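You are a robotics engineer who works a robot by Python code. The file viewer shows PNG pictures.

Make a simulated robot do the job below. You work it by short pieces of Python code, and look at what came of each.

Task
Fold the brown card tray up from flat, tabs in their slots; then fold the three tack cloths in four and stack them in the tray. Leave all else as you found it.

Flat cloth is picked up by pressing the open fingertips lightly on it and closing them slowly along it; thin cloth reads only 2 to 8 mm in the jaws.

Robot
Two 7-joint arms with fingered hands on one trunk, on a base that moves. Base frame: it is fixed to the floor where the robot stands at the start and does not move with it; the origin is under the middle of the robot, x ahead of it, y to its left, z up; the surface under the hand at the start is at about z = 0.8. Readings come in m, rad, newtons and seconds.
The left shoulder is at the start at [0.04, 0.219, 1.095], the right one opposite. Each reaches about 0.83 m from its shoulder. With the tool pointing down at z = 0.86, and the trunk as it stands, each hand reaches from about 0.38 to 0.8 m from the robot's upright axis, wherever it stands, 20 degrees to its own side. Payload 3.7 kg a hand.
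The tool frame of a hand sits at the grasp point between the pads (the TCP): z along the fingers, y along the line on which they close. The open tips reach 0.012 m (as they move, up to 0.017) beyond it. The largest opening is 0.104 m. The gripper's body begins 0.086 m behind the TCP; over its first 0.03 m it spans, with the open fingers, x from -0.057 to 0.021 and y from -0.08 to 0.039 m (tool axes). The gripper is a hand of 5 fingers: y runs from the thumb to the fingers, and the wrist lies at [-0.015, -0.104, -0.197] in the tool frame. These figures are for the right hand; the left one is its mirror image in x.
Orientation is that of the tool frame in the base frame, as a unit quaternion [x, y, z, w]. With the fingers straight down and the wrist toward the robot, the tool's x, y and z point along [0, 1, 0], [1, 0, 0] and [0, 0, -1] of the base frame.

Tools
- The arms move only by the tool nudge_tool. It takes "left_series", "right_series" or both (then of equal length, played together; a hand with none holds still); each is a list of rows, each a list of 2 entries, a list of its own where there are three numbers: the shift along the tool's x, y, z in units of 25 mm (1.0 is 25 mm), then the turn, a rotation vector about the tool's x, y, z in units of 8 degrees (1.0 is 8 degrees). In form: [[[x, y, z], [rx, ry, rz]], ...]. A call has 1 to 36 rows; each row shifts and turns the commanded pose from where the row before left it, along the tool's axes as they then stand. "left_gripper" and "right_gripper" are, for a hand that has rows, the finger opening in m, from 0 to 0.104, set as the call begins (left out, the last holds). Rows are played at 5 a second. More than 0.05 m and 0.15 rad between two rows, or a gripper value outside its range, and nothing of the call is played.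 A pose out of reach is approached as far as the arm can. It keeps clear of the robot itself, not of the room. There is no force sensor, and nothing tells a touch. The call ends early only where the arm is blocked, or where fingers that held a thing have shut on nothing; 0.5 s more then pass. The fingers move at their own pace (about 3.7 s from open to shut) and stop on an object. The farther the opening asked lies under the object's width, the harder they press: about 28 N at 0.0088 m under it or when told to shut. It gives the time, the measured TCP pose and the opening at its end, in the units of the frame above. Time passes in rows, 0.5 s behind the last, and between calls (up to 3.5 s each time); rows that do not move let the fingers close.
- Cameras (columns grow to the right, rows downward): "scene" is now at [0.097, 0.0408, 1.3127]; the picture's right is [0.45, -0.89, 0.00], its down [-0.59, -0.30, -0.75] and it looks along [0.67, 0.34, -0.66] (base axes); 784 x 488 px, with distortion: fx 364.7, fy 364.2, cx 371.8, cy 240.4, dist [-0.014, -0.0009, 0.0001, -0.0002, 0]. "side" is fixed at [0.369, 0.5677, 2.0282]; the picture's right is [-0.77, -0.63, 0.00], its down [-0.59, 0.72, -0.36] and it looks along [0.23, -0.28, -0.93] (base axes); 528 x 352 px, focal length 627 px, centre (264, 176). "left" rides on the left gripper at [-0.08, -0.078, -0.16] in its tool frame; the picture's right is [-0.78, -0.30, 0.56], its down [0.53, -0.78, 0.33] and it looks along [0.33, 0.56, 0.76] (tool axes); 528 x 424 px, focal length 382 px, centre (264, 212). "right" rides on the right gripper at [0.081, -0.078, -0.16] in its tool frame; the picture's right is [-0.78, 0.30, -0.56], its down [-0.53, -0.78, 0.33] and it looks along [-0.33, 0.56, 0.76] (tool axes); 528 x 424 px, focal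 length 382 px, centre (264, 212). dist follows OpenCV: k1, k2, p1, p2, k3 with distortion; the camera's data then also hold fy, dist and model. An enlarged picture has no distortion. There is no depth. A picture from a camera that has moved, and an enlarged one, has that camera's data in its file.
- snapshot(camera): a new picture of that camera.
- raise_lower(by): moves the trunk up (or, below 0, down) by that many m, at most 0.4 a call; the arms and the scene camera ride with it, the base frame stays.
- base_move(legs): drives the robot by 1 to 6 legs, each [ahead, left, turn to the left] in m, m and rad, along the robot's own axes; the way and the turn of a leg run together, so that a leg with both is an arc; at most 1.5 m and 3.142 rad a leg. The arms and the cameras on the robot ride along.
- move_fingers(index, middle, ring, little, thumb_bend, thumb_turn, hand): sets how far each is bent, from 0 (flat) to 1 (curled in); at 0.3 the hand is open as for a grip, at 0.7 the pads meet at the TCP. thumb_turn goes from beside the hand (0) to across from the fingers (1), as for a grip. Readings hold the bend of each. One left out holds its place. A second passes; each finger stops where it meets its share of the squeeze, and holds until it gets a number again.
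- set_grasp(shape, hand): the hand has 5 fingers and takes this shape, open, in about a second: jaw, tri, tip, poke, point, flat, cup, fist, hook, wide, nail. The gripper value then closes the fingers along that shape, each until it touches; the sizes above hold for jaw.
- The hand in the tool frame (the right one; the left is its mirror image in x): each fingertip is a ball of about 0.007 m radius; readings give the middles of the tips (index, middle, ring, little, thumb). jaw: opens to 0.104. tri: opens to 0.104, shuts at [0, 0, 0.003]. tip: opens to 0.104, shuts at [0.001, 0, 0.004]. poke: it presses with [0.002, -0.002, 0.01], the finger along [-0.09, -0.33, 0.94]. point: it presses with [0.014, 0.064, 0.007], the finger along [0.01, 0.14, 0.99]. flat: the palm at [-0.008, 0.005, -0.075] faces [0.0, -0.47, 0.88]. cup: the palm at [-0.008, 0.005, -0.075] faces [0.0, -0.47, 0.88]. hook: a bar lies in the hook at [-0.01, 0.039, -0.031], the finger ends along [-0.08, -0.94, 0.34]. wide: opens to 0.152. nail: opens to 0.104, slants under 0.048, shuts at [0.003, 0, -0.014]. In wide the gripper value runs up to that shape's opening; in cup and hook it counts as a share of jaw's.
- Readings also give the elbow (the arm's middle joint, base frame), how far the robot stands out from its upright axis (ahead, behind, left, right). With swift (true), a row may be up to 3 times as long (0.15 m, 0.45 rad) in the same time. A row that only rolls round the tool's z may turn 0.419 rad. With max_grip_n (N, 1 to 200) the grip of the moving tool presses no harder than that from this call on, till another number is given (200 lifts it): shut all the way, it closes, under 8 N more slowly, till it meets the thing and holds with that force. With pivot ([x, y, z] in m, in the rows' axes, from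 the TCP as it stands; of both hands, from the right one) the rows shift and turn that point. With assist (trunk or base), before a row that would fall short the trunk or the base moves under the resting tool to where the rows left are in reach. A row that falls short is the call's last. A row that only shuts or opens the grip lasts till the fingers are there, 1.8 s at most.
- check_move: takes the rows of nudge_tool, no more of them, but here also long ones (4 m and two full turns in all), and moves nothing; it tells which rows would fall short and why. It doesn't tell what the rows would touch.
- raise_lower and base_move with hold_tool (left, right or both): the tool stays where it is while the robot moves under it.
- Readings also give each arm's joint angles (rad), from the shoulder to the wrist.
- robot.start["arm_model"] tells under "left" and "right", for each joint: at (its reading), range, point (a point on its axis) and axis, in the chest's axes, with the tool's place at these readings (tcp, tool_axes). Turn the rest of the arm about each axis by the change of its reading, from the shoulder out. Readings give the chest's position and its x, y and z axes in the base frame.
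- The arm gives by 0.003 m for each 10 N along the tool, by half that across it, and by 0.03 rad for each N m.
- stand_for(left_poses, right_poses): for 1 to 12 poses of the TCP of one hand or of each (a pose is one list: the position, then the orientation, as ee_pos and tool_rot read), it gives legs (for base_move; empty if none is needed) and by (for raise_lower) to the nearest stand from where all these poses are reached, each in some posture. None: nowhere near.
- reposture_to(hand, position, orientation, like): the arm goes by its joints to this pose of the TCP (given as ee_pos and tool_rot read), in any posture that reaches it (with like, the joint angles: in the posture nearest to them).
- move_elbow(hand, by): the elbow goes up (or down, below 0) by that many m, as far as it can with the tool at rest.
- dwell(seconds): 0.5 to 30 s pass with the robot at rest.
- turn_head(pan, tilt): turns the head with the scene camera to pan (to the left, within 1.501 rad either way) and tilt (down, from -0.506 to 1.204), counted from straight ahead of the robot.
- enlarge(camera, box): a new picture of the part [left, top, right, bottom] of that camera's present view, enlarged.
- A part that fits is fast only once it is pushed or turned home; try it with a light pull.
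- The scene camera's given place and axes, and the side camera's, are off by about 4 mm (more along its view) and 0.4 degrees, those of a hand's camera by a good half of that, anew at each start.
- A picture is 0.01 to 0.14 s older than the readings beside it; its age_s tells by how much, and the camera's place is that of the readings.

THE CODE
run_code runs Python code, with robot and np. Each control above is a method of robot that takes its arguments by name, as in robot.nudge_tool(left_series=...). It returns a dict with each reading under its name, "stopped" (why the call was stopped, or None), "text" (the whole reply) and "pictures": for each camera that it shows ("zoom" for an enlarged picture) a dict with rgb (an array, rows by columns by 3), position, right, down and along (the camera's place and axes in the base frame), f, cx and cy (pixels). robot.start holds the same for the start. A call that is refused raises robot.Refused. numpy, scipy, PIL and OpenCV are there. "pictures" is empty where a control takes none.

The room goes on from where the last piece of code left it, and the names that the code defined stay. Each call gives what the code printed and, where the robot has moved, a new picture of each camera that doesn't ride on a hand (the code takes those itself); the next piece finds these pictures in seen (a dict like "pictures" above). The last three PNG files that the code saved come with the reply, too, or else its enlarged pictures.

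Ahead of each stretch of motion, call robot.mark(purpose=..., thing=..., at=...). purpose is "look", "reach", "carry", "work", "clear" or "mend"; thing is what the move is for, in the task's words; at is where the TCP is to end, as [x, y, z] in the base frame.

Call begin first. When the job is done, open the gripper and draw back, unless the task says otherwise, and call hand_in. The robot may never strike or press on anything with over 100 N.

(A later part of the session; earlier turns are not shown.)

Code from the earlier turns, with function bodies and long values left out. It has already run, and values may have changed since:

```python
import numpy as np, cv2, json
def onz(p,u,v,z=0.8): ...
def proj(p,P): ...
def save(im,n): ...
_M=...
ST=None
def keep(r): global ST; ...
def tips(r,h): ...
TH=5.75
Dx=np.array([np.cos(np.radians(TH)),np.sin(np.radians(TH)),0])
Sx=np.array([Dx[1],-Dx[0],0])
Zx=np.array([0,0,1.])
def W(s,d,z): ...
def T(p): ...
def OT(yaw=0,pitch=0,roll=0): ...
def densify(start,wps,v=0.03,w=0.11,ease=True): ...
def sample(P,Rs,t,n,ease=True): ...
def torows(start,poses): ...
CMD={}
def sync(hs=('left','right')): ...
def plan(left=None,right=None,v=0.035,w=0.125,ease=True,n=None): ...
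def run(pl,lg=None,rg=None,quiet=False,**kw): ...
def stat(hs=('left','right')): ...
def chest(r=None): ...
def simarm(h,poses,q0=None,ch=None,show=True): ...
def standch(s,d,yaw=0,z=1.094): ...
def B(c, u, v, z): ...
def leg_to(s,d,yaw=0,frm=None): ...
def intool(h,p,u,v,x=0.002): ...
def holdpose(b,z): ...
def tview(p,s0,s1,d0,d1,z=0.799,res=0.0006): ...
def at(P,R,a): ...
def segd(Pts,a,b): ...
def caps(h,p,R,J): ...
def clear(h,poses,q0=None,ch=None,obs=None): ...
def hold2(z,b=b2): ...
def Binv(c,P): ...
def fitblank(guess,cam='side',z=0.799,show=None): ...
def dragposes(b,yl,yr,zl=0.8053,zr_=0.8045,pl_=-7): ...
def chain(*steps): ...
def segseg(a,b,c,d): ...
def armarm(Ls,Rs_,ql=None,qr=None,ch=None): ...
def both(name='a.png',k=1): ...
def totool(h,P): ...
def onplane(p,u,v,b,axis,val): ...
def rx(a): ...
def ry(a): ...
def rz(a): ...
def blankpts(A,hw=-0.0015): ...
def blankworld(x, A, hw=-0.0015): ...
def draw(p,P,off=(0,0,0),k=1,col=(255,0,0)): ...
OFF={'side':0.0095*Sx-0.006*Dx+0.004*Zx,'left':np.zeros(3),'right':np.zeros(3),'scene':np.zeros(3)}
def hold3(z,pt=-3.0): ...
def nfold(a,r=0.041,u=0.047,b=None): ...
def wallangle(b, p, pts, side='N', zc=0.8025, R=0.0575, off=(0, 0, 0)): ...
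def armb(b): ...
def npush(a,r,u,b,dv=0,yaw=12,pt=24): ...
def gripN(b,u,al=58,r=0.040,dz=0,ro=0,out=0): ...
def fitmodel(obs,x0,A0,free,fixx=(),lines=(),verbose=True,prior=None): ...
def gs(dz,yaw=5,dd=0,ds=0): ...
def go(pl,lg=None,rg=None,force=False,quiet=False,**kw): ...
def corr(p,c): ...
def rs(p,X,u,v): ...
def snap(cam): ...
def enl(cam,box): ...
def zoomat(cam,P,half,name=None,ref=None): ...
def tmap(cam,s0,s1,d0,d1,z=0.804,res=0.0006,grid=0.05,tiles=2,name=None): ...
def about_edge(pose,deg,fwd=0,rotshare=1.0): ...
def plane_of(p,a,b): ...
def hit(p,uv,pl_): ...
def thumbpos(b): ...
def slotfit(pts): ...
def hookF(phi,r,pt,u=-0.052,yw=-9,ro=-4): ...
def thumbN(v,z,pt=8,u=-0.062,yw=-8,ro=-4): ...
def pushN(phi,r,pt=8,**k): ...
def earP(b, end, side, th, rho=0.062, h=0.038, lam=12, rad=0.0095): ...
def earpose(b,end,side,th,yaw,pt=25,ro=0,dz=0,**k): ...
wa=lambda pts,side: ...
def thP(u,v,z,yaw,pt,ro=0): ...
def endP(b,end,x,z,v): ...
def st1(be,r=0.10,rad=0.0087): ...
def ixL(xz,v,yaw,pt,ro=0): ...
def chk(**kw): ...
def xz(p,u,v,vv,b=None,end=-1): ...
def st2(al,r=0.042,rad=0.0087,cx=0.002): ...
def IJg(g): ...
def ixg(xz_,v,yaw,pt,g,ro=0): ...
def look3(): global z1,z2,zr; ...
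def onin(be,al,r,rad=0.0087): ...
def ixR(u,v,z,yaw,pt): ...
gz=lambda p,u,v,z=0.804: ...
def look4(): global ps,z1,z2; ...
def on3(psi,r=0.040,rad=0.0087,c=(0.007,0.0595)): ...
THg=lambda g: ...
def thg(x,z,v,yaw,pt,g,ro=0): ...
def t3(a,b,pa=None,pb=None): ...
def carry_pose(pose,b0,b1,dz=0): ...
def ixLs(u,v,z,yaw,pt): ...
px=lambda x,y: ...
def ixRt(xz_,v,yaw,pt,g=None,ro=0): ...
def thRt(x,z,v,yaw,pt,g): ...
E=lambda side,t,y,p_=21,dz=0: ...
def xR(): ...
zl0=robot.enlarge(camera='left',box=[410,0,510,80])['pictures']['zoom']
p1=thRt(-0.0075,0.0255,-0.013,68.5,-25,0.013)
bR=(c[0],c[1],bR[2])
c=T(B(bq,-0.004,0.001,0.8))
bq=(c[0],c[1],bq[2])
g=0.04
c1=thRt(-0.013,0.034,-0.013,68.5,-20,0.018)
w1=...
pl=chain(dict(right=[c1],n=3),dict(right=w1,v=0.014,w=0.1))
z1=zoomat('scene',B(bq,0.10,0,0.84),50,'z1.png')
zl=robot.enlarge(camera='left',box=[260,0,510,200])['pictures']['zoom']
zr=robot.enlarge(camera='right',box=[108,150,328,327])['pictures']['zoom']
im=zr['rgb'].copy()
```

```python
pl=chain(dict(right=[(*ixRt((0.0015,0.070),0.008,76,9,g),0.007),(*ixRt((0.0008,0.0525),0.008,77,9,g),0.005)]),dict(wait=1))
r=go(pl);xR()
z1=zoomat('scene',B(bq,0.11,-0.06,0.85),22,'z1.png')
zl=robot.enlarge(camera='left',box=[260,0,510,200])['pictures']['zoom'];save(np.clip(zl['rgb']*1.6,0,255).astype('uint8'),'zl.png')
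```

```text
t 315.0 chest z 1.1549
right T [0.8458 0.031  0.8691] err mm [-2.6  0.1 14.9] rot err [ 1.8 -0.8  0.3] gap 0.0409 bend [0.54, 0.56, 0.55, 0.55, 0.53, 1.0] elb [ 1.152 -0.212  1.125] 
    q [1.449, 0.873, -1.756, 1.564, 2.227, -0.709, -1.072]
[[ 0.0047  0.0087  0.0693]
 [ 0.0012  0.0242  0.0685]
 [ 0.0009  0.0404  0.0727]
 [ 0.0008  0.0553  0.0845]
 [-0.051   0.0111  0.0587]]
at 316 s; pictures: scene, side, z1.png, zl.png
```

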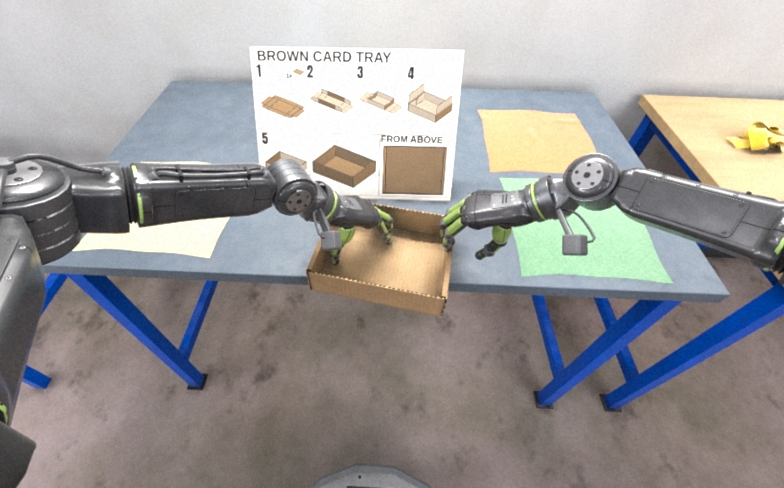

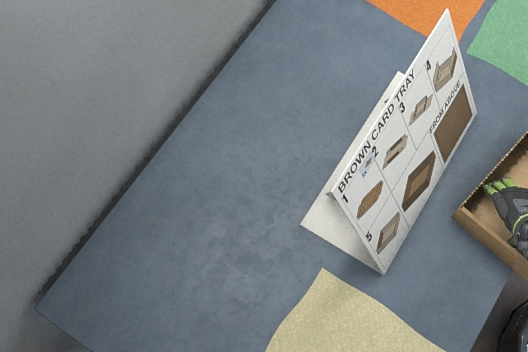

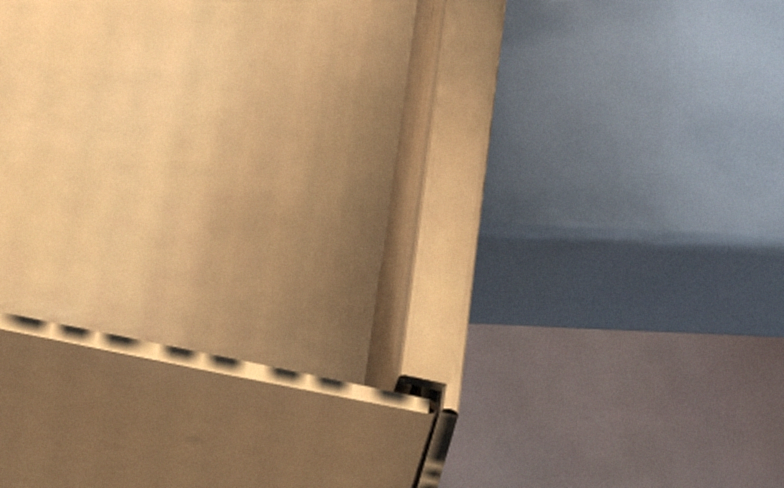

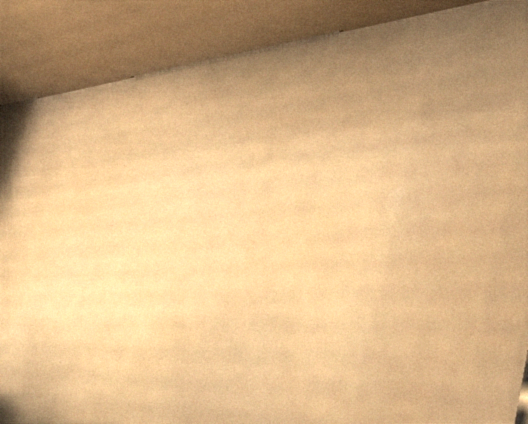

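```python
Rw=[(*ixRt((0.002,0.076),0.006,78,6,g),0.012),thRt(-0.027,0.074,0.0,79.5,0,g),(*thRt(-0.027,0.042,-0.005,79.5,0,g),0.014)]
pL,RL=CMD['left']
Lw=[(pL+Zx*0.03,RL,0.015),(pL+Zx*0.095-Sx*0.02,OT(-50,3))]
pl=plan(right=Rw,left=Lw,v=0.02,w=0.08);print(len(pl['right']));armarm(pl['left'],pl['right'])
for p_,R_ in pl['right']: print((Binv(bR,p_+R_@(IJg(g)*[-1,1,1]))*[-1,1,1]+[0.1183,0,-0.802]).round(3),(Binv(bR,p_+R_@THg(g))*[-1,1,1]+[0.1183,0,-0.802]).round(3))
```

```text
7
arm-arm [(('fing', 'fing'), (0.041, 3)), (('palm', 'fing'), (0.059, 3)), (('fing', 'palm'), (0.075, 3)), (('palm', 'palm'), (0.084, 3))]
[0.001 0.008 0.059] [-0.054  0.012  0.052]
[0.001 0.007 0.072] [-0.054  0.011  0.067]
[0.005 0.004 0.075] [-0.05   0.009  0.072]
[ 0.028 -0.006  0.073] [-0.027  0.     0.074]
[ 0.028 -0.009  0.066] [-0.027 -0.003  0.067]
[ 0.028 -0.011  0.049] [-0.027 -0.005  0.05 ]
[ 0.028 -0.011  0.041] [-0.027 -0.005  0.042]
at 316 s; pictures: none, as the robot has not moved
```

```python
Lw=[(pL+Zx*0.03+Sx*0.002,RL,0.015),(pL+Zx*0.10+Sx*0.004-Dx*0.01,OT(-52,3))]
pl=plan(right=Rw,left=Lw,v=0.02,w=0.08)
robot.mark(purpose='reach',thing='right wall of the card tray',at=list(Rw[-1][0]))
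r=go(pl)
r=go({'right':[CMD['right']]*2},rg=0.0,max_grip_n=14);xR()
tmap('scene',0.45,1.0,-0.14,0.24,z=0.8615,res=0.0006,name='m.png');ps=both('a.png')
```

```text
t 318.4 chest z 1.1544
left T [0.6641 0.0446 0.9022] err mm [ 0.3 -0.4  0.2] rot err [ 0.  -0.   0.2] gap 0.098 bend [0.31, 0.3, 0.3, 0.3, 0.33, 0.97] elb [ 0.316 -0.158  1.163] 
    q [1.621, 0.62, -1.831, 1.751, 1.332, -0.663, 0.36]
right T [0.8178 0.0187 0.8469] err mm [-0.1  0.3 -0.1] rot err [ 0.3  0.1 -0.1] gap 0.0412 bend [0.54, 0.55, 0.55, 0.55, 0.53, 1.0] elb [ 1.121 -0.181  1.146] 
    q [1.56, 0.735, -1.911, 1.6, 2.037, -0.696, -0.812]
t 320.8 chest z 1.1544
right T [0.8176 0.0184 0.8471] err mm [-0.3 -0.   0.1] rot err [0.5 0.1 0. ] gap 0.0012 bend [0.68, 0.71, 0.71, 0.72, 0.65, 1.0] elb [ 1.121 -0.181  1.145] 
    q [1.56, 0.735, -1.911, 1.6, 2.039, -0.698, -0.813]
[[ 0.0071 -0.0116  0.0406]
 [ 0.006   0.0059  0.0421]
 [ 0.0056  0.0218  0.0438]
 [ 0.0037  0.037   0.0569]
 [-0.0132 -0.0068  0.0414]]
at 322 s; pictures: scene, side, m.png, a.png
```

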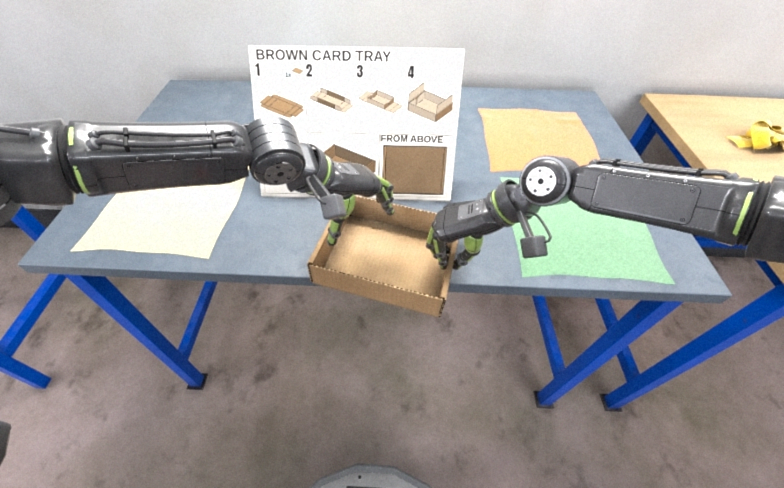

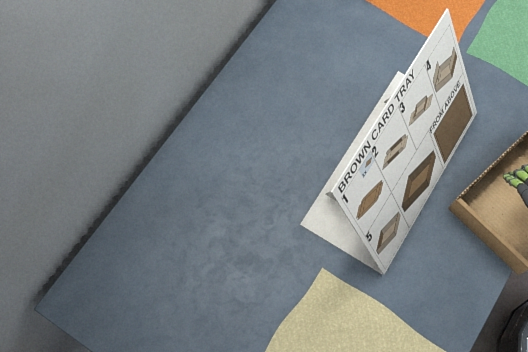

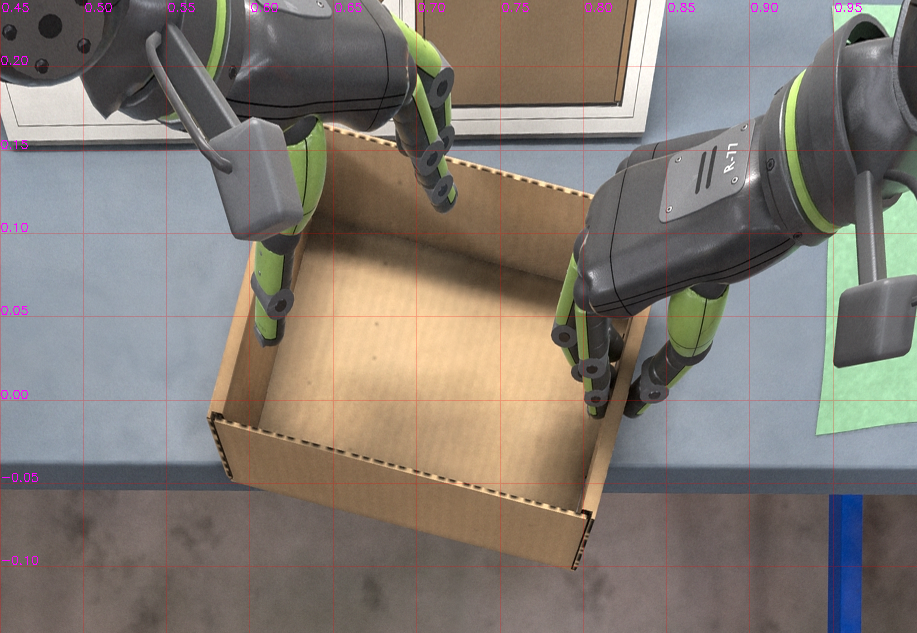

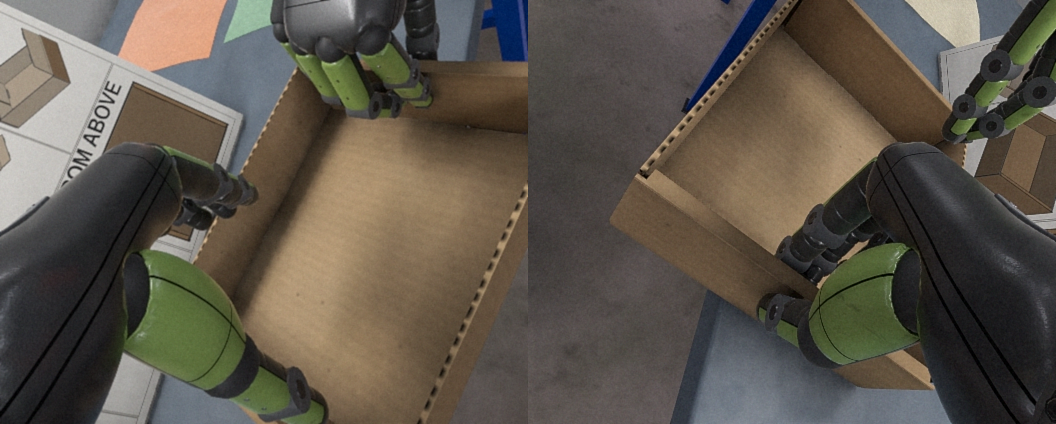

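```python
bq=(0.7156,0.052,-15.1);b1=(0.705,0.103,0.0);bm=tuple((np.array(bq)+np.array(b1))/2)
Ra=CMD['right']
pl=plan(right=[carry_pose(Ra,bq,bm),carry_pose(Ra,bq,b1)],v=0.014,w=0.05);print(len(pl['right']));clear('right',pl['right']);armarm([CMD['left']],pl['right'])
robot.mark(purpose='carry',thing='card tray',at=list(pl['right'][-1][0]))
r=go(pl)
tmap('scene',0.45,1.0,-0.14,0.24,z=0.8615,res=0.0006,name='m.png');z2=zoomat('side',W(0.66,0.19,0.82),80,'z2.png')
```

```text
7
right board clearance {'upper': 0.443, 'fore': 0.174, 'wrist': 0.147, 'palm': 0.115, 'fing': 0.086, 'cam': 0.212} lowest elbow 1.11 max err 0.0000 limit margin 0.61
arm-arm [(('fing', 'fing'), (0.027, 4)), (('fing', 'palm'), (0.046, 4)), (('palm', 'fing'), (0.071, 3)), (('palm', 'palm'), (0.08, 3))]
t 324.2 chest z 1.1554
right T [0.8119 0.0976 0.847 ] err mm [-0.6  0.3 -0. ] rot err [0.4 0.2 0.1] gap 0.0012 bend [0.68, 0.7, 0.71, 0.72, 0.65, 1.0] elb [ 1.042 -0.137  1.115] 
    q [1.442, 0.45, -1.724, 0.976, 2.248, -1.11, -1.36]
at 326 s; pictures: scene, side, m.png, z2.png
```

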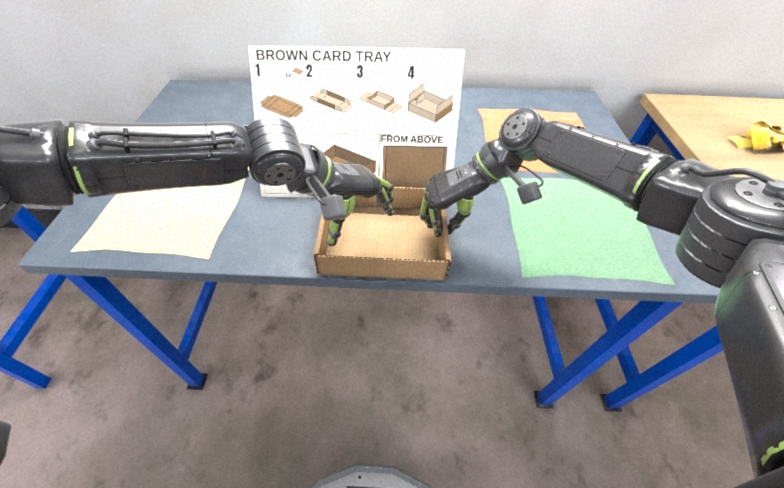

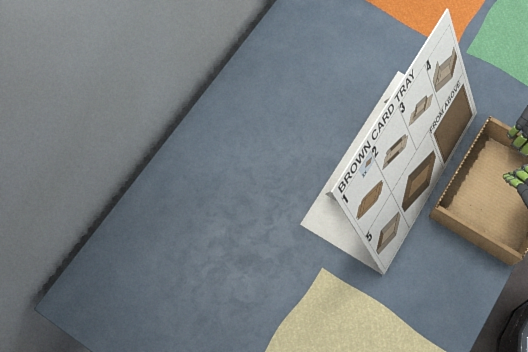

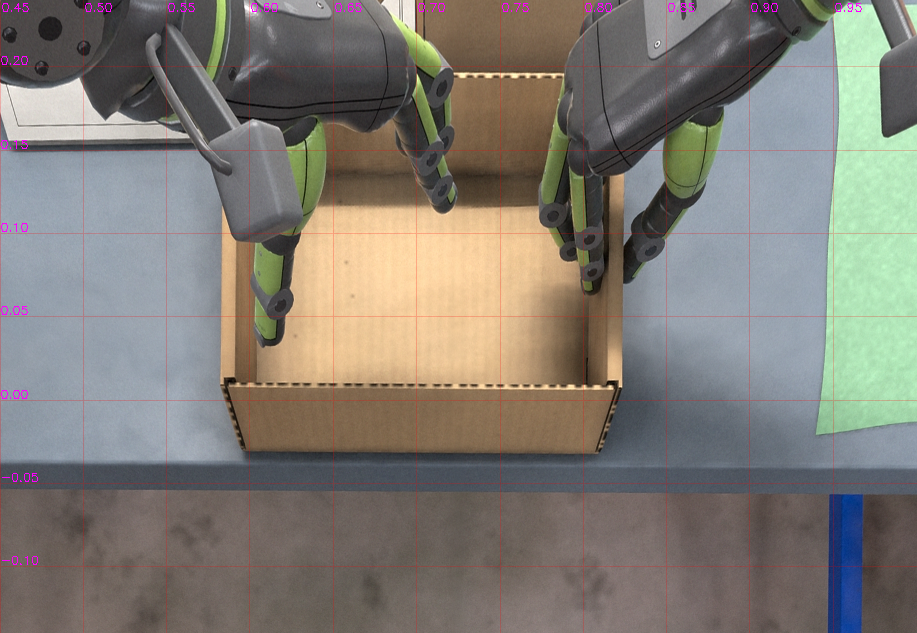

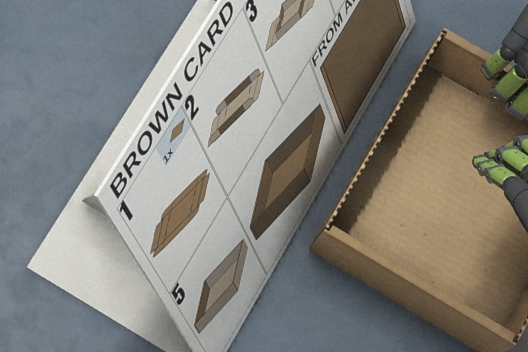

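```python
stat()
bq=(0.703,0.102,-0.3);bR=(bq[0]-0.002,bq[1]+0.002,bq[2])
def zhand(cam,P,half,name,gain=1.6):
    p=robot.snapshot(camera=cam)['pictures'][cam];u,v=proj(p,P)[0];hw=half*528/424
    u=min(max(u,hw),528-hw);v=min(max(v,half),424-half)
    z=robot.enlarge(camera=cam,box=[u-hw,v-half,u+hw,v+half])['pictures']['zoom']
    if name: save(np.clip(z['rgb']*gain,0,255).astype('uint8'),name)
    return z
a=zhand('left',B(bq,0.11,-0.03,0.805),60,None);b=zhand('right',B(bq,-0.11,0.0,0.805),70,None)
save(np.clip(np.hstack([a['rgb'],b['rgb']])*1.6,0,255).astype('uint8'),'t.png')
tmap('scene',0.85,1.38,-0.03,0.68,z=0.802,res=0.0009,name='m.png');
```

```text
t 324.2 chest z 1.1554
left T [0.664  0.0447 0.9019] err mm [ 0.2 -0.3 -0.1] rot err [ 0.  -0.   0.2] gap 0.098 bend [0.31, 0.3, 0.3, 0.3, 0.33, 0.97] elb [ 0.316 -0.158  1.164] 
    q [1.62, 0.618, -1.833, 1.751, 1.326, -0.661, 0.363]
right T [0.8119 0.0976 0.847 ] err mm [-0.6  0.3 -0. ] rot err [0.4 0.2 0.1] gap 0.0012 bend [0.68, 0.7, 0.71, 0.72, 0.65, 1.0] elb [ 1.042 -0.137  1.115] 
    q [1.442, 0.45, -1.724, 0.976, 2.248, -1.11, -1.36]
at 329 s; pictures: t.png, m.png
```

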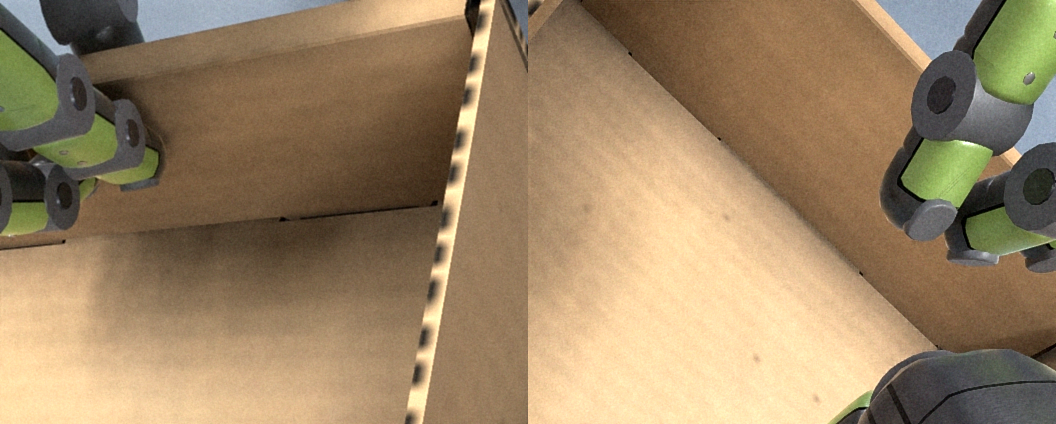

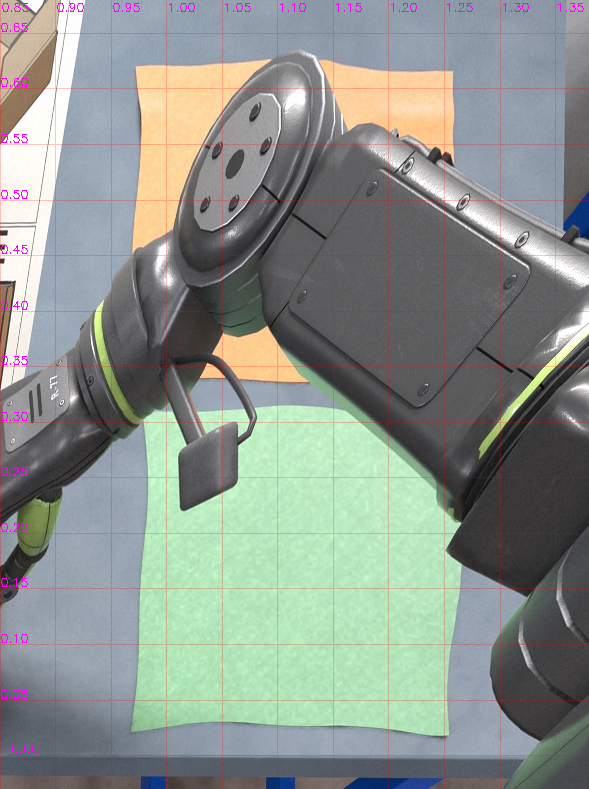

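```python
stat(['left','right']) if False else None
```

```text
at 329 s; pictures: none, as the robot has not moved
```

```python
stat()
both('a.png')
z=zoomat('scene',B(bq,0,0,0.03),90,'b.png')
z=zoomat('side',B(bq,0,0,0.03),60,'c.png')
```

```text
t 324.2 chest z 1.1554
left T [0.664  0.0447 0.9019] err mm [ 0.2 -0.3 -0.1] rot err [ 0.  -0.   0.2] gap 0.098 bend [0.31, 0.3, 0.3, 0.3, 0.33, 0.97] elb [ 0.316 -0.158  1.164] 
    q [1.62, 0.618, -1.833, 1.751, 1.326, -0.661, 0.363]
right T [0.8119 0.0976 0.847 ] err mm [-0.6  0.3 -0. ] rot err [0.4 0.2 0.1] gap 0.0012 bend [0.68, 0.7, 0.71, 0.72, 0.65, 1.0] elb [ 1.042 -0.137  1.115] 
    q [1.442, 0.45, -1.724, 0.976, 2.248, -1.11, -1.36]
at 332 s; pictures: a.png, b.png, c.png
```

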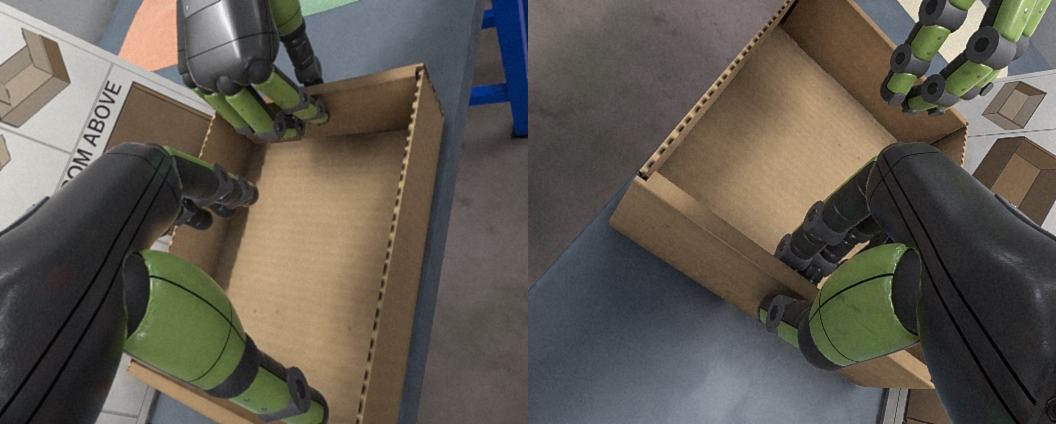

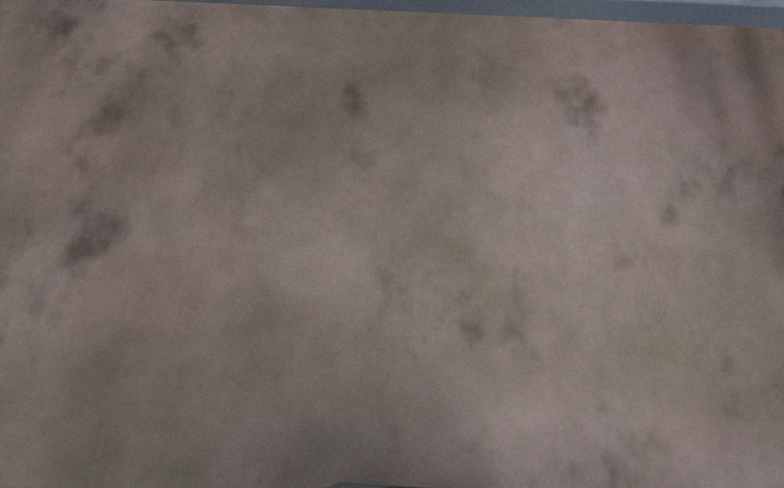

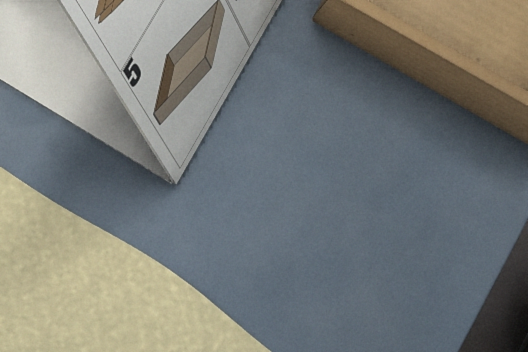

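```python
z=zoomat('scene',B(bq,0,0,0.83),90,'b.png')
z=zhand('left',B(bq,0.11,0,0.805),70,'c.png')
save(snap('side')['rgb'],'a.png')
print(OFF)
```

```text
{'side': array([ 0.0012, -0.0019,  0.004 ]), 'left': array([0., 0., 0.]), 'right': array([-0.0015, -0.0009,  0.    ]), 'scene': array([0., 0., 0.])}
at 335 s; pictures: b.png, c.png, a.png
```

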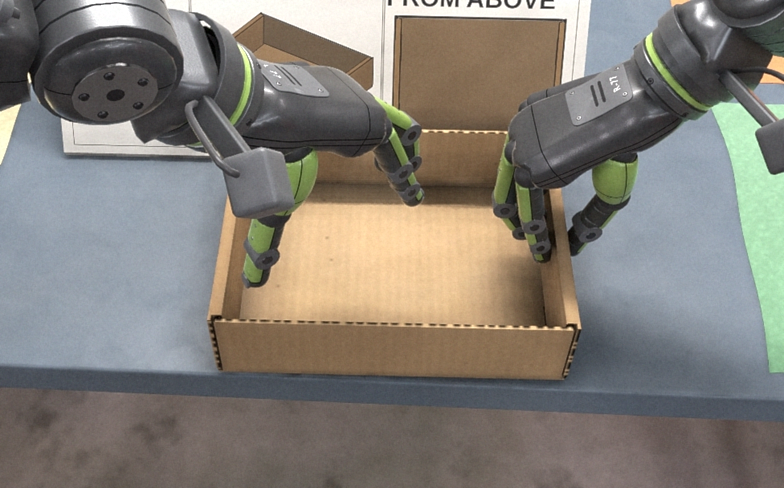

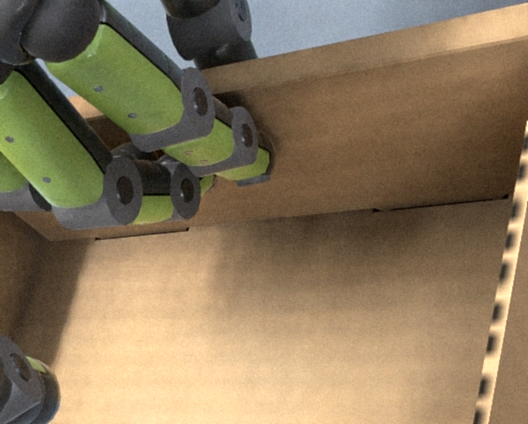

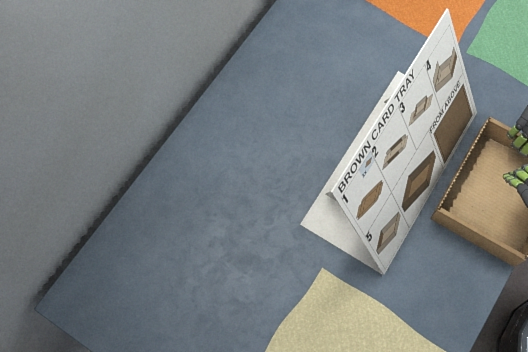

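```python
p,R=CMD['right']
tg=p+Zx*0.05
robot.mark(purpose='clear',thing='brown card tray',at=[float(x) for x in tg])
pl=chain(dict(wait=4),dict(right=[(tg,R)],v=0.015))
r=go(pl,rg=0.045,max_grip_n=200)
z=zhand('left',B(bq,0.11,0,0.805),70,'c.png')
z=zhand('right',B(bq,-0.11,0,0.805),70,'b.png')
both('a.png')
```

```text
t 338.7 chest z 1.1552
right T [0.8123 0.0968 0.8966] err mm [-0.2 -0.4 -0.4] rot err [ 0.4 -0.1  0.1] gap 0.0448 bend [0.53, 0.53, 0.52, 0.53, 0.52, 1.0] elb [ 1.052 -0.139  1.144] 
    q [1.541, 0.482, -1.737, 1.045, 2.269, -1.147, -1.288]
at 340 s; pictures: scene, side, c.png, b.png, a.png
```

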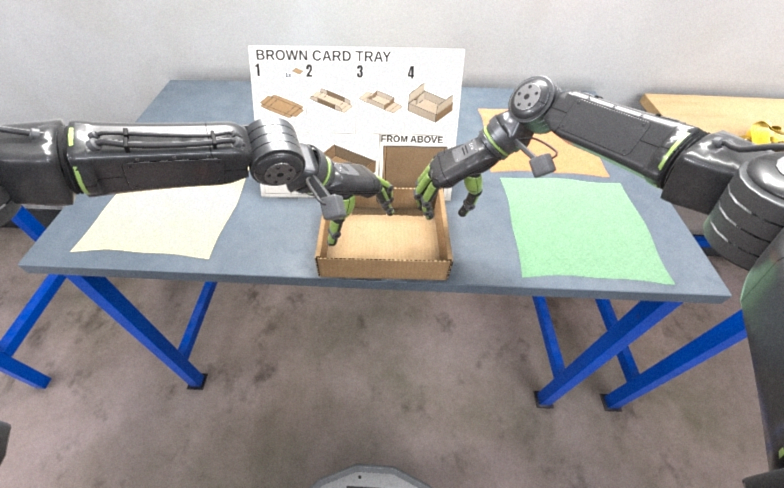

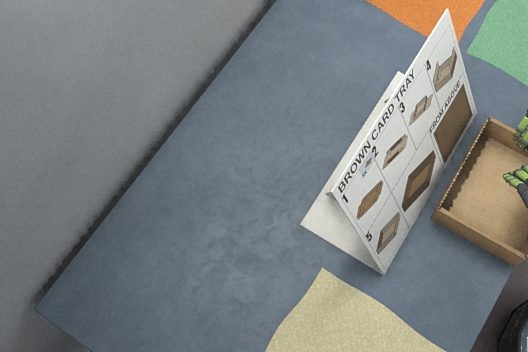

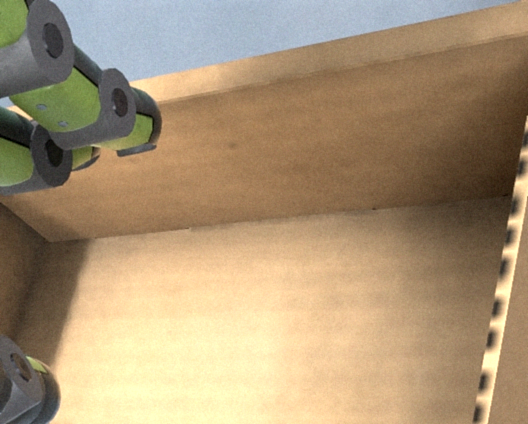

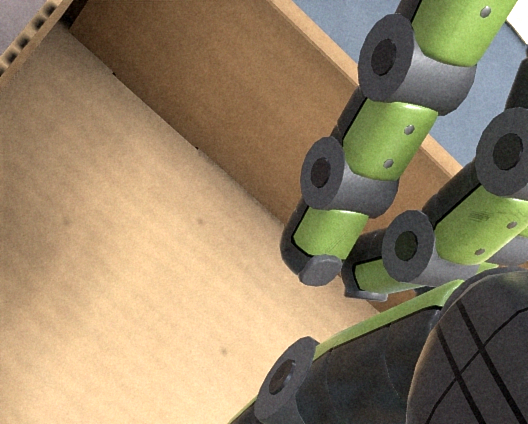

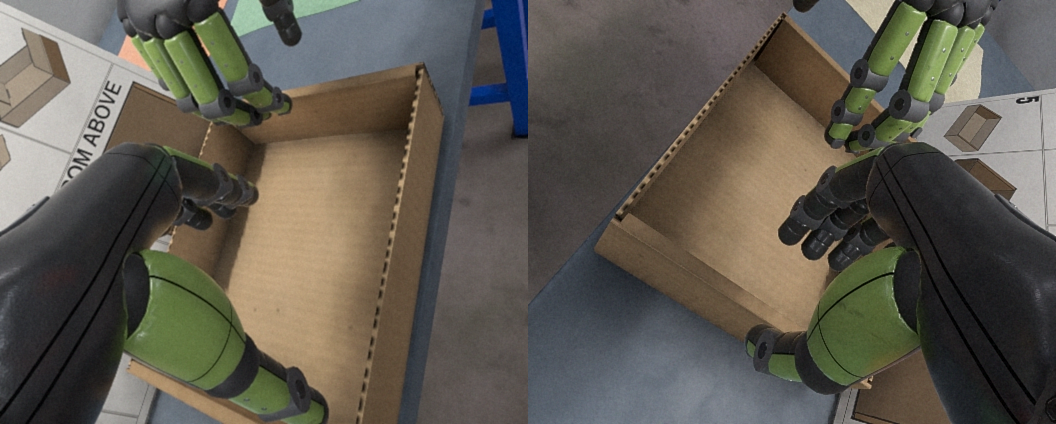

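```python
print(np.array(ST['right_fingertips']).round(4)); print(np.array(ST['left_fingertips']).round(4)); print(ST['robot x, y, heading'])
a=tmap('scene',0.9,1.35,-0.03,0.42,z=0.802,res=0.0006,name='a.png')
b=tmap('scene',0.0,0.45,-0.03,0.42,z=0.802,res=0.0006,name='b.png')
```

```text
[[ 0.0057  0.029   0.0035]
 [-0.0101  0.0289  0.0038]
 [-0.0285  0.0301  0.0001]
 [-0.0421  0.0325 -0.0118]
 [ 0.0005 -0.0301  0.0028]]
[[-0.0053  0.057   0.0024]
 [ 0.0123  0.0592  0.004 ]
 [ 0.0286  0.059  -0.0003]
 [ 0.0434  0.0562 -0.0191]
 [ 0.0003 -0.0584  0.0023]]
[-0.2996, -0.1318, 0.095]
at 343 s; pictures: a.png, b.png
```

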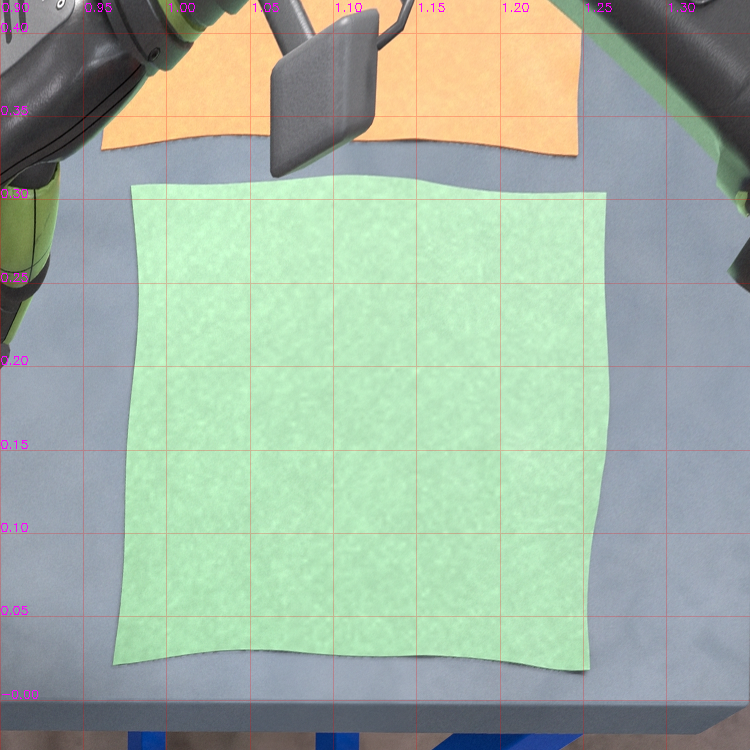

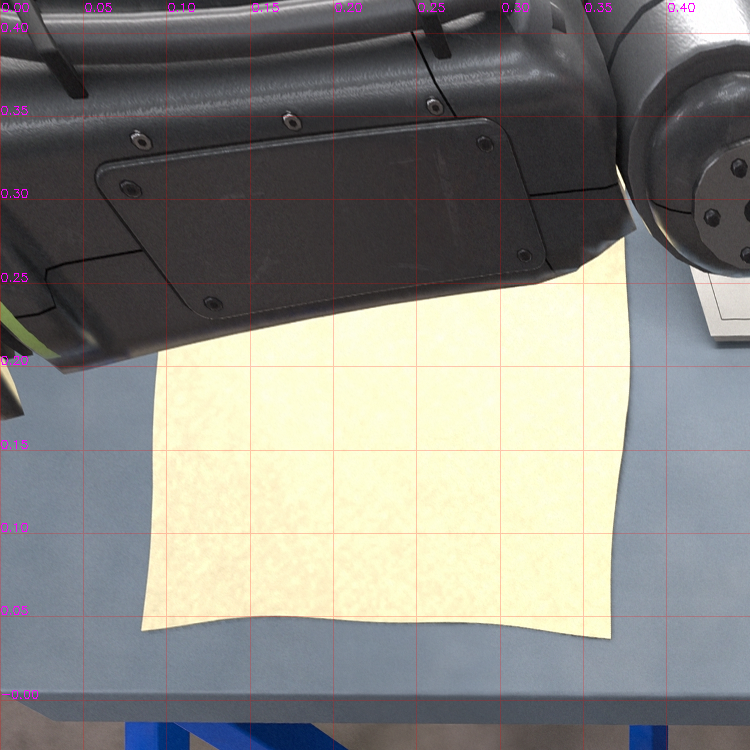

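```python
chn=standch(1.117,-0.42,0,1.155)
def seq(start,wps,**k):
    d=densify(start,wps,0.03,0.11);return sample(*d,int(np.ceil(d[2][-1]))+1,False)
ds,dd=1.117-0.701,0.049
L0=(CMD['left'][0]+Sx*ds+Dx*dd,CMD['left'][1]);R0=(CMD['right'][0]+Sx*ds+Dx*dd,CMD['right'][1])
def P3(s,d,z): return W(s,d,z)
Lw=[(P3(1.006,0.165,0.86),OT(-7,0)),(P3(1.006,0.165,0.81),OT(-7,0)),(P3(1.006,0.19,0.96),OT(-7,0)),(P3(1.006,0.04,0.82),OT(-7,50)),(P3(1.006,0.02,0.87),OT(-7,30)),(P3(1.117,0.06,0.87),OT(-90,0)),(P3(1.117,0.06,0.81),OT(-90,0)),(P3(1.117,0.06,1.01),OT(-90,0)),(P3(1.07,0.05,0.83),OT(-90,30))]
Rw=[(P3(1.234,0.161,0.86),OT(7,0)),(P3(1.234,0.161,0.81),OT(7,0)),(P3(1.234,0.19,0.96),OT(7,0)),(P3(1.234,0.04,0.82),OT(7,50)),(P3(1.234,0.02,0.87),OT(7,30)),(P3(1.117,0.155,0.87),OT(90,0)),(P3(1.117,0.155,0.81),OT(90,0)),(P3(1.117,0.155,1.01),OT(90,0)),(P3(1.07,0.145,0.83),OT(90,-20))]
for h,s0,ws in (('left',L0,Lw),('right',R0,Rw)):
    q=None;st=s0;lo,hi=_M[h]['rng'].T
    print(h,lo.round(2),hi.round(2))
    for w in ws:
        res=simarm(h,seq(st,[w]),q,chn,False);q,e,J=res[-1];st=w
        print('  ',T(w[0]).round(3),'err %.4f'%max(r[1] for r in res),q.round(2),'elb',T(J[3]).round(2),'reach %.2f'%np.linalg.norm(J[5]-J[1]),'margin %.2f'%min(np.minimum(r[0]-lo,hi-r[0]).min() for r in res))
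```

```text
left [-1.15 -0.4  -2.57  0.03 -2.86 -2.01 -3.  ] [2.97 2.57 2.57 2.51 2.86 2.01 3.  ]
   [1.006 0.165 0.86 ] err 0.0000 [ 1.53  0.55 -1.83  1.56  0.92 -0.95  1.18] elb [ 0.75 -0.1   1.14] reach 0.46 margin 0.72
   [1.006 0.165 0.81 ] err 0.0000 [ 1.43  0.52 -1.85  1.5   0.82 -0.88  1.22] elb [ 0.76 -0.1   1.11] reach 0.47 margin 0.71
   [1.006 0.19  0.96 ] err 0.0000 [ 1.69  0.54 -1.75  1.49  1.16 -1.05  0.99] elb [ 0.75 -0.1   1.19] reach 0.48 margin 0.72
   [1.006 0.04  0.82 ] err 0.0001 [ 1.01  0.7  -2.05  2.01 -0.82 -1.5   2.04] elb [ 0.71 -0.17  1.01] reach 0.36 margin 0.41
   [1.006 0.02  0.87 ] err 0.0000 [ 1.23  0.8  -1.92  2.32 -0.22 -1.43  1.78] elb [ 0.69 -0.16  1.07] reach 0.28 margin 0.19
   [1.117 0.06  0.87 ] err 0.0105 [ 1.96  0.16 -2.55  1.48  0.08  0.5   1.59] elb [ 0.86 -0.08  1.26] reach 0.48 margin 0.02
   [1.117 0.06  0.81 ] err 0.0000 [ 1.81  0.15 -2.54  1.4   0.06  0.45  1.53] elb [ 0.86 -0.07  1.21] reach 0.49 margin 0.02
   [1.117 0.06  1.01 ] err 0.0001 [ 2.28  0.17 -2.54  1.51  0.11  0.73  1.75] elb [ 0.86 -0.13  1.35] reach 0.47 margin 0.02
   [1.07 0.05 0.83] err 0.0000 [ 1.49  0.62 -2.17  1.4   0.18  0.72  1.03] elb [ 0.73 -0.11  1.12] reach 0.49 margin 0.05
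right [-1.15 -0.4  -2.57  0.03 -2.86 -2.01 -3.  ] [2.97 2.57 2.57 2.51 2.86 2.01 3.  ]
   [1.234 0.161 0.86 ] err 0.0001 [ 1.9   0.36 -2.43  1.58  1.07 -0.6   1.52] elb [ 1.44 -0.09  1.24] reach 0.46 margin 0.05
   [1.234 0.161 0.81 ] err 0.0000 [ 1.77  0.34 -2.42  1.52  0.92 -0.58  1.61] elb [ 1.43 -0.08  1.2 ] reach 0.47 margin 0.14
   [1.234 0.19  0.96 ] err 0.0000 [ 2.08  0.35 -2.39  1.49  1.51 -0.64  1.12] elb [ 1.43 -0.11  1.29] reach 0.48 margin 0.13
   [1.234 0.04  0.82 ] err 0.0001 [ 1.36  0.44 -2.53  2.02 -0.56 -1.77  2.36] elb [ 1.46 -0.1   1.08] reach 0.36 margin 0.04
   [1.234 0.02  0.87 ] err 0.0000 [ 1.67  0.57 -2.43  2.32 -0.11 -1.5   2.21] elb [ 1.5  -0.11  1.17] reach 0.28 margin 0.05
   [1.117 0.155 0.87 ] err 0.0001 [ 1.69  0.11 -2.3   0.87 -0.26  0.88  1.76] elb [ 1.36 -0.06  1.18] reach 0.57 margin 0.05
   [1.117 0.155 0.81 ] err 0.0000 [ 1.55  0.07 -2.3   0.75 -0.26  0.86  1.68] elb [ 1.34 -0.06  1.14] reach 0.58 margin 0.26
   [1.117 0.155 1.01 ] err 0.0000 [ 1.95  0.12 -2.28  0.91 -0.23  1.06  1.9 ] elb [ 1.36 -0.08  1.26] reach 0.57 margin 0.26
   [1.07  0.145 0.83 ] err 0.0000 [ 1.6  -0.27 -2.52  0.52 -0.38  1.03  2.02] elb [ 1.24 -0.08  1.15] reach 0.60 margin 0.04
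at 343 s; pictures: none, as the robot has not moved
```

```python
leg=leg_to(1.117,-0.42,0);print(leg)
robot.mark(purpose='reach',thing='green tack cloth',at=[float(x) for x in W(1.229,0.146,0.897)])
r=keep(robot.base_move(legs=[leg]));sync();print(r['stopped'],T(np.r_[ST['robot x, y, heading'][:2],0]),np.degrees(ST['robot x, y, heading'][2])-TH);stat()
a=tmap('scene',0.9,1.35,-0.03,0.42,z=0.802,res=0.0006,name='a.png')
```

```text
[0.050527045787460534, -0.4156682329661206, 0.005356431989673949]
None [ 1.1187 -0.4152  0.    ] 0.2660568488736441
t 346.7 chest z 1.155
left T [1.0784 0.0951 0.902 ] err mm [0. 0. 0.] rot err [0. 0. 0.] gap 0.098 bend [0.31, 0.3, 0.3, 0.3, 0.33, 0.97] elb [ 0.731 -0.111  1.164] 
    q [1.62, 0.618, -1.833, 1.751, 1.328, -0.661, 0.361]
right T [1.2262 0.1487 0.8968] err mm [0. 0. 0.] rot err [0. 0. 0.] gap 0.0448 bend [0.53, 0.53, 0.52, 0.53, 0.52, 1.0] elb [ 1.468 -0.086  1.144] 
    q [1.541, 0.482, -1.737, 1.044, 2.269, -1.148, -1.288]
at 348 s; pictures: scene, side, a.png
```

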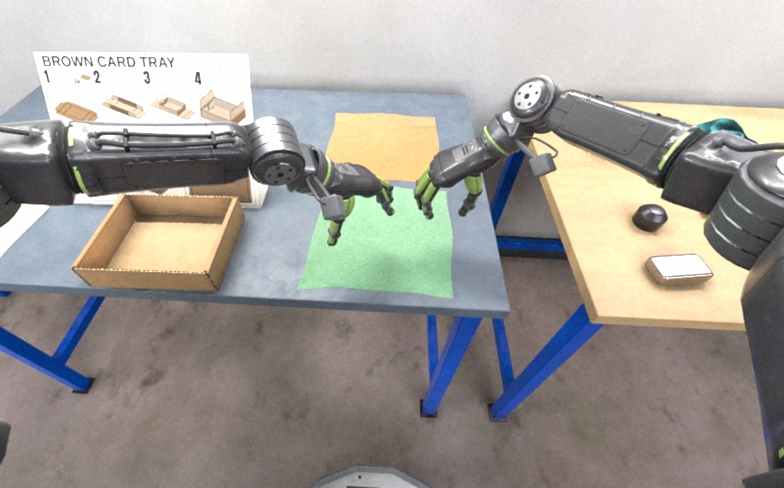

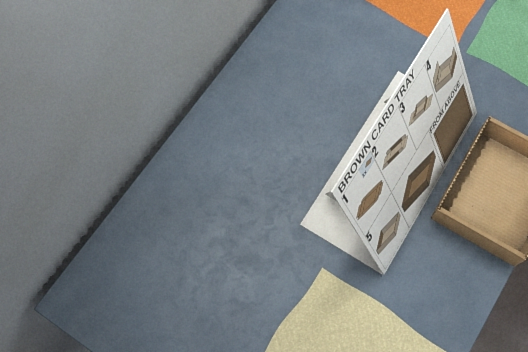

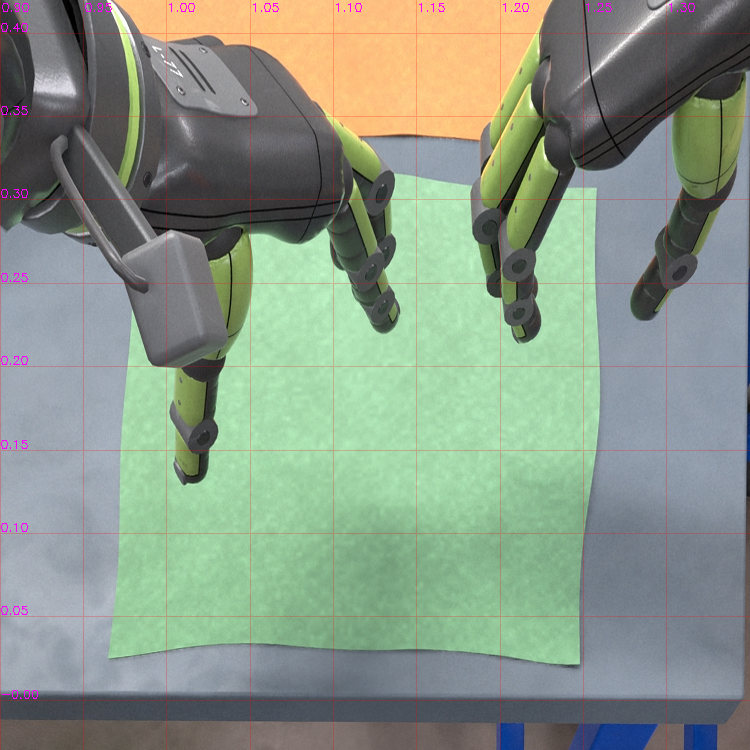

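```python
GL=np.array([1.001,0.1675]);GR=np.array([1.231,0.1645])
RL=OT(-7,-0.7);RR=OT(7,-0.7)
pl=plan(left=[(W(*GL,0.832),RL)],right=[(W(*GR,0.832),RR)],v=0.03,w=0.125)
print(len(pl['left']));armarm(pl['left'],pl['right'])
print(chk(left=pl['left'],right=pl['right']))
c=robot.check_move(left_series=torows(CMD['left'],pl['left']),right_series=torows(CMD['right'],pl['right']));print(c['text'][:900])
```

```text
14
arm-arm [(('fing', 'fing'), (0.026, 0)), (('cam', 'cam'), (0.036, 13)), (('fing', 'palm'), (0.057, 0)), (('palm', 'fing'), (0.059, 0))]
every row is in reach
every row is in reach
left fingertips at the last pose, as now bent (base frame): [[0.421, -0.373, 0.829], [0.423, -0.356, 0.828], [0.424, -0.339, 0.832], [0.422, -0.324, 0.851], [0.305, -0.364, 0.831]]
right fingertips at the last pose, as now bent (base frame): [[0.411, -0.583, 0.828], [0.415, -0.599, 0.828], [0.42, -0.616, 0.832], [0.425, -0.629, 0.844], [0.354, -0.602, 0.83]]
at 350 s; pictures: scene, side
```

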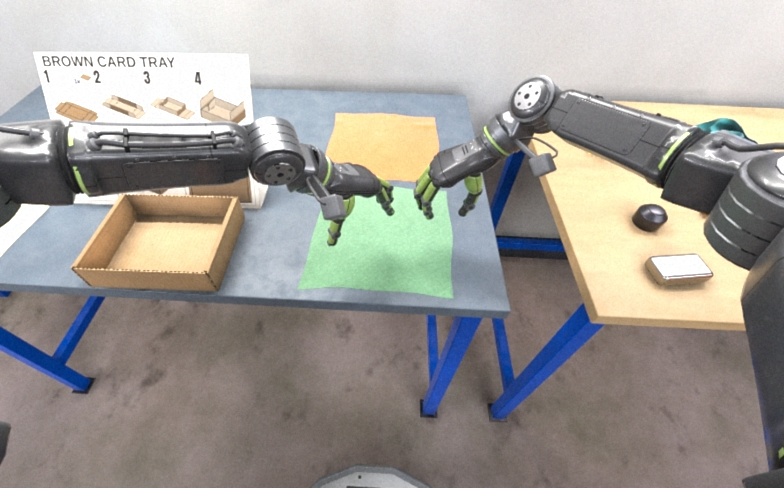

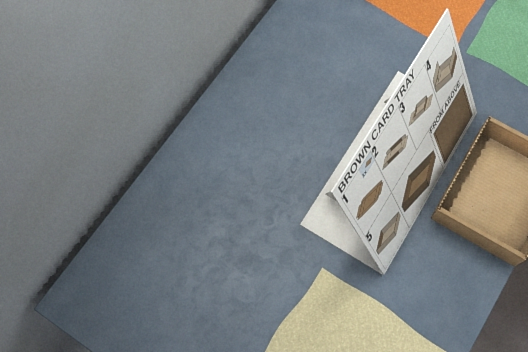

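```python
robot.mark(purpose='reach',thing='green tack cloth',at=[float(x) for x in W(*GR,0.81)])
r=go(pl,lg=0.045,rg=0.045)
both('a.png')
a=tmap('left',0.92,1.32,-0.02,0.38,z=0.802,res=0.0008,tiles=1);b=tmap('right',0.92,1.32,-0.02,0.38,z=0.802,res=0.0008,tiles=1);save(np.hstack([a,b]),'b.png')
for h in ('left','right'): print(np.array([T(x) for x in tips(ST,h)]).round(4))
```

```text
t 353.7 chest z 1.1562
left T [0.9999 0.1674 0.8323] err mm [-1.1 -0.1  0.3] rot err [-0.  -0.2 -0. ] gap 0.0448 bend [0.53, 0.53, 0.52, 0.52, 0.52, 1.0] elb [ 0.748 -0.103  1.123] 
    q [1.468, 0.557, -1.824, 1.541, 0.873, -0.918, 1.175]
right T [1.2305 0.1643 0.8316] err mm [-0.5 -0.2 -0.4] rot err [-0.1 -0.1  0.1] gap 0.0448 bend [0.53, 0.53, 0.52, 0.53, 0.52, 1.0] elb [ 1.474 -0.088  1.162] 
    q [1.62, 0.501, -2.058, 1.559, 0.923, -0.822, 1.333]
[[1.0091 0.1955 0.829 ]
 [0.9922 0.1971 0.8279]
 [0.9763 0.2014 0.8316]
 [0.9623 0.2041 0.8433]
 [0.996  0.1375 0.8294]]
[[1.2212 0.1924 0.8278]
 [1.2369 0.1942 0.8275]
 [1.255  0.1977 0.8312]
 [1.2682 0.2019 0.8431]
 [1.2337 0.1344 0.8291]]
at 354 s; pictures: scene, side, a.png, b.png
```

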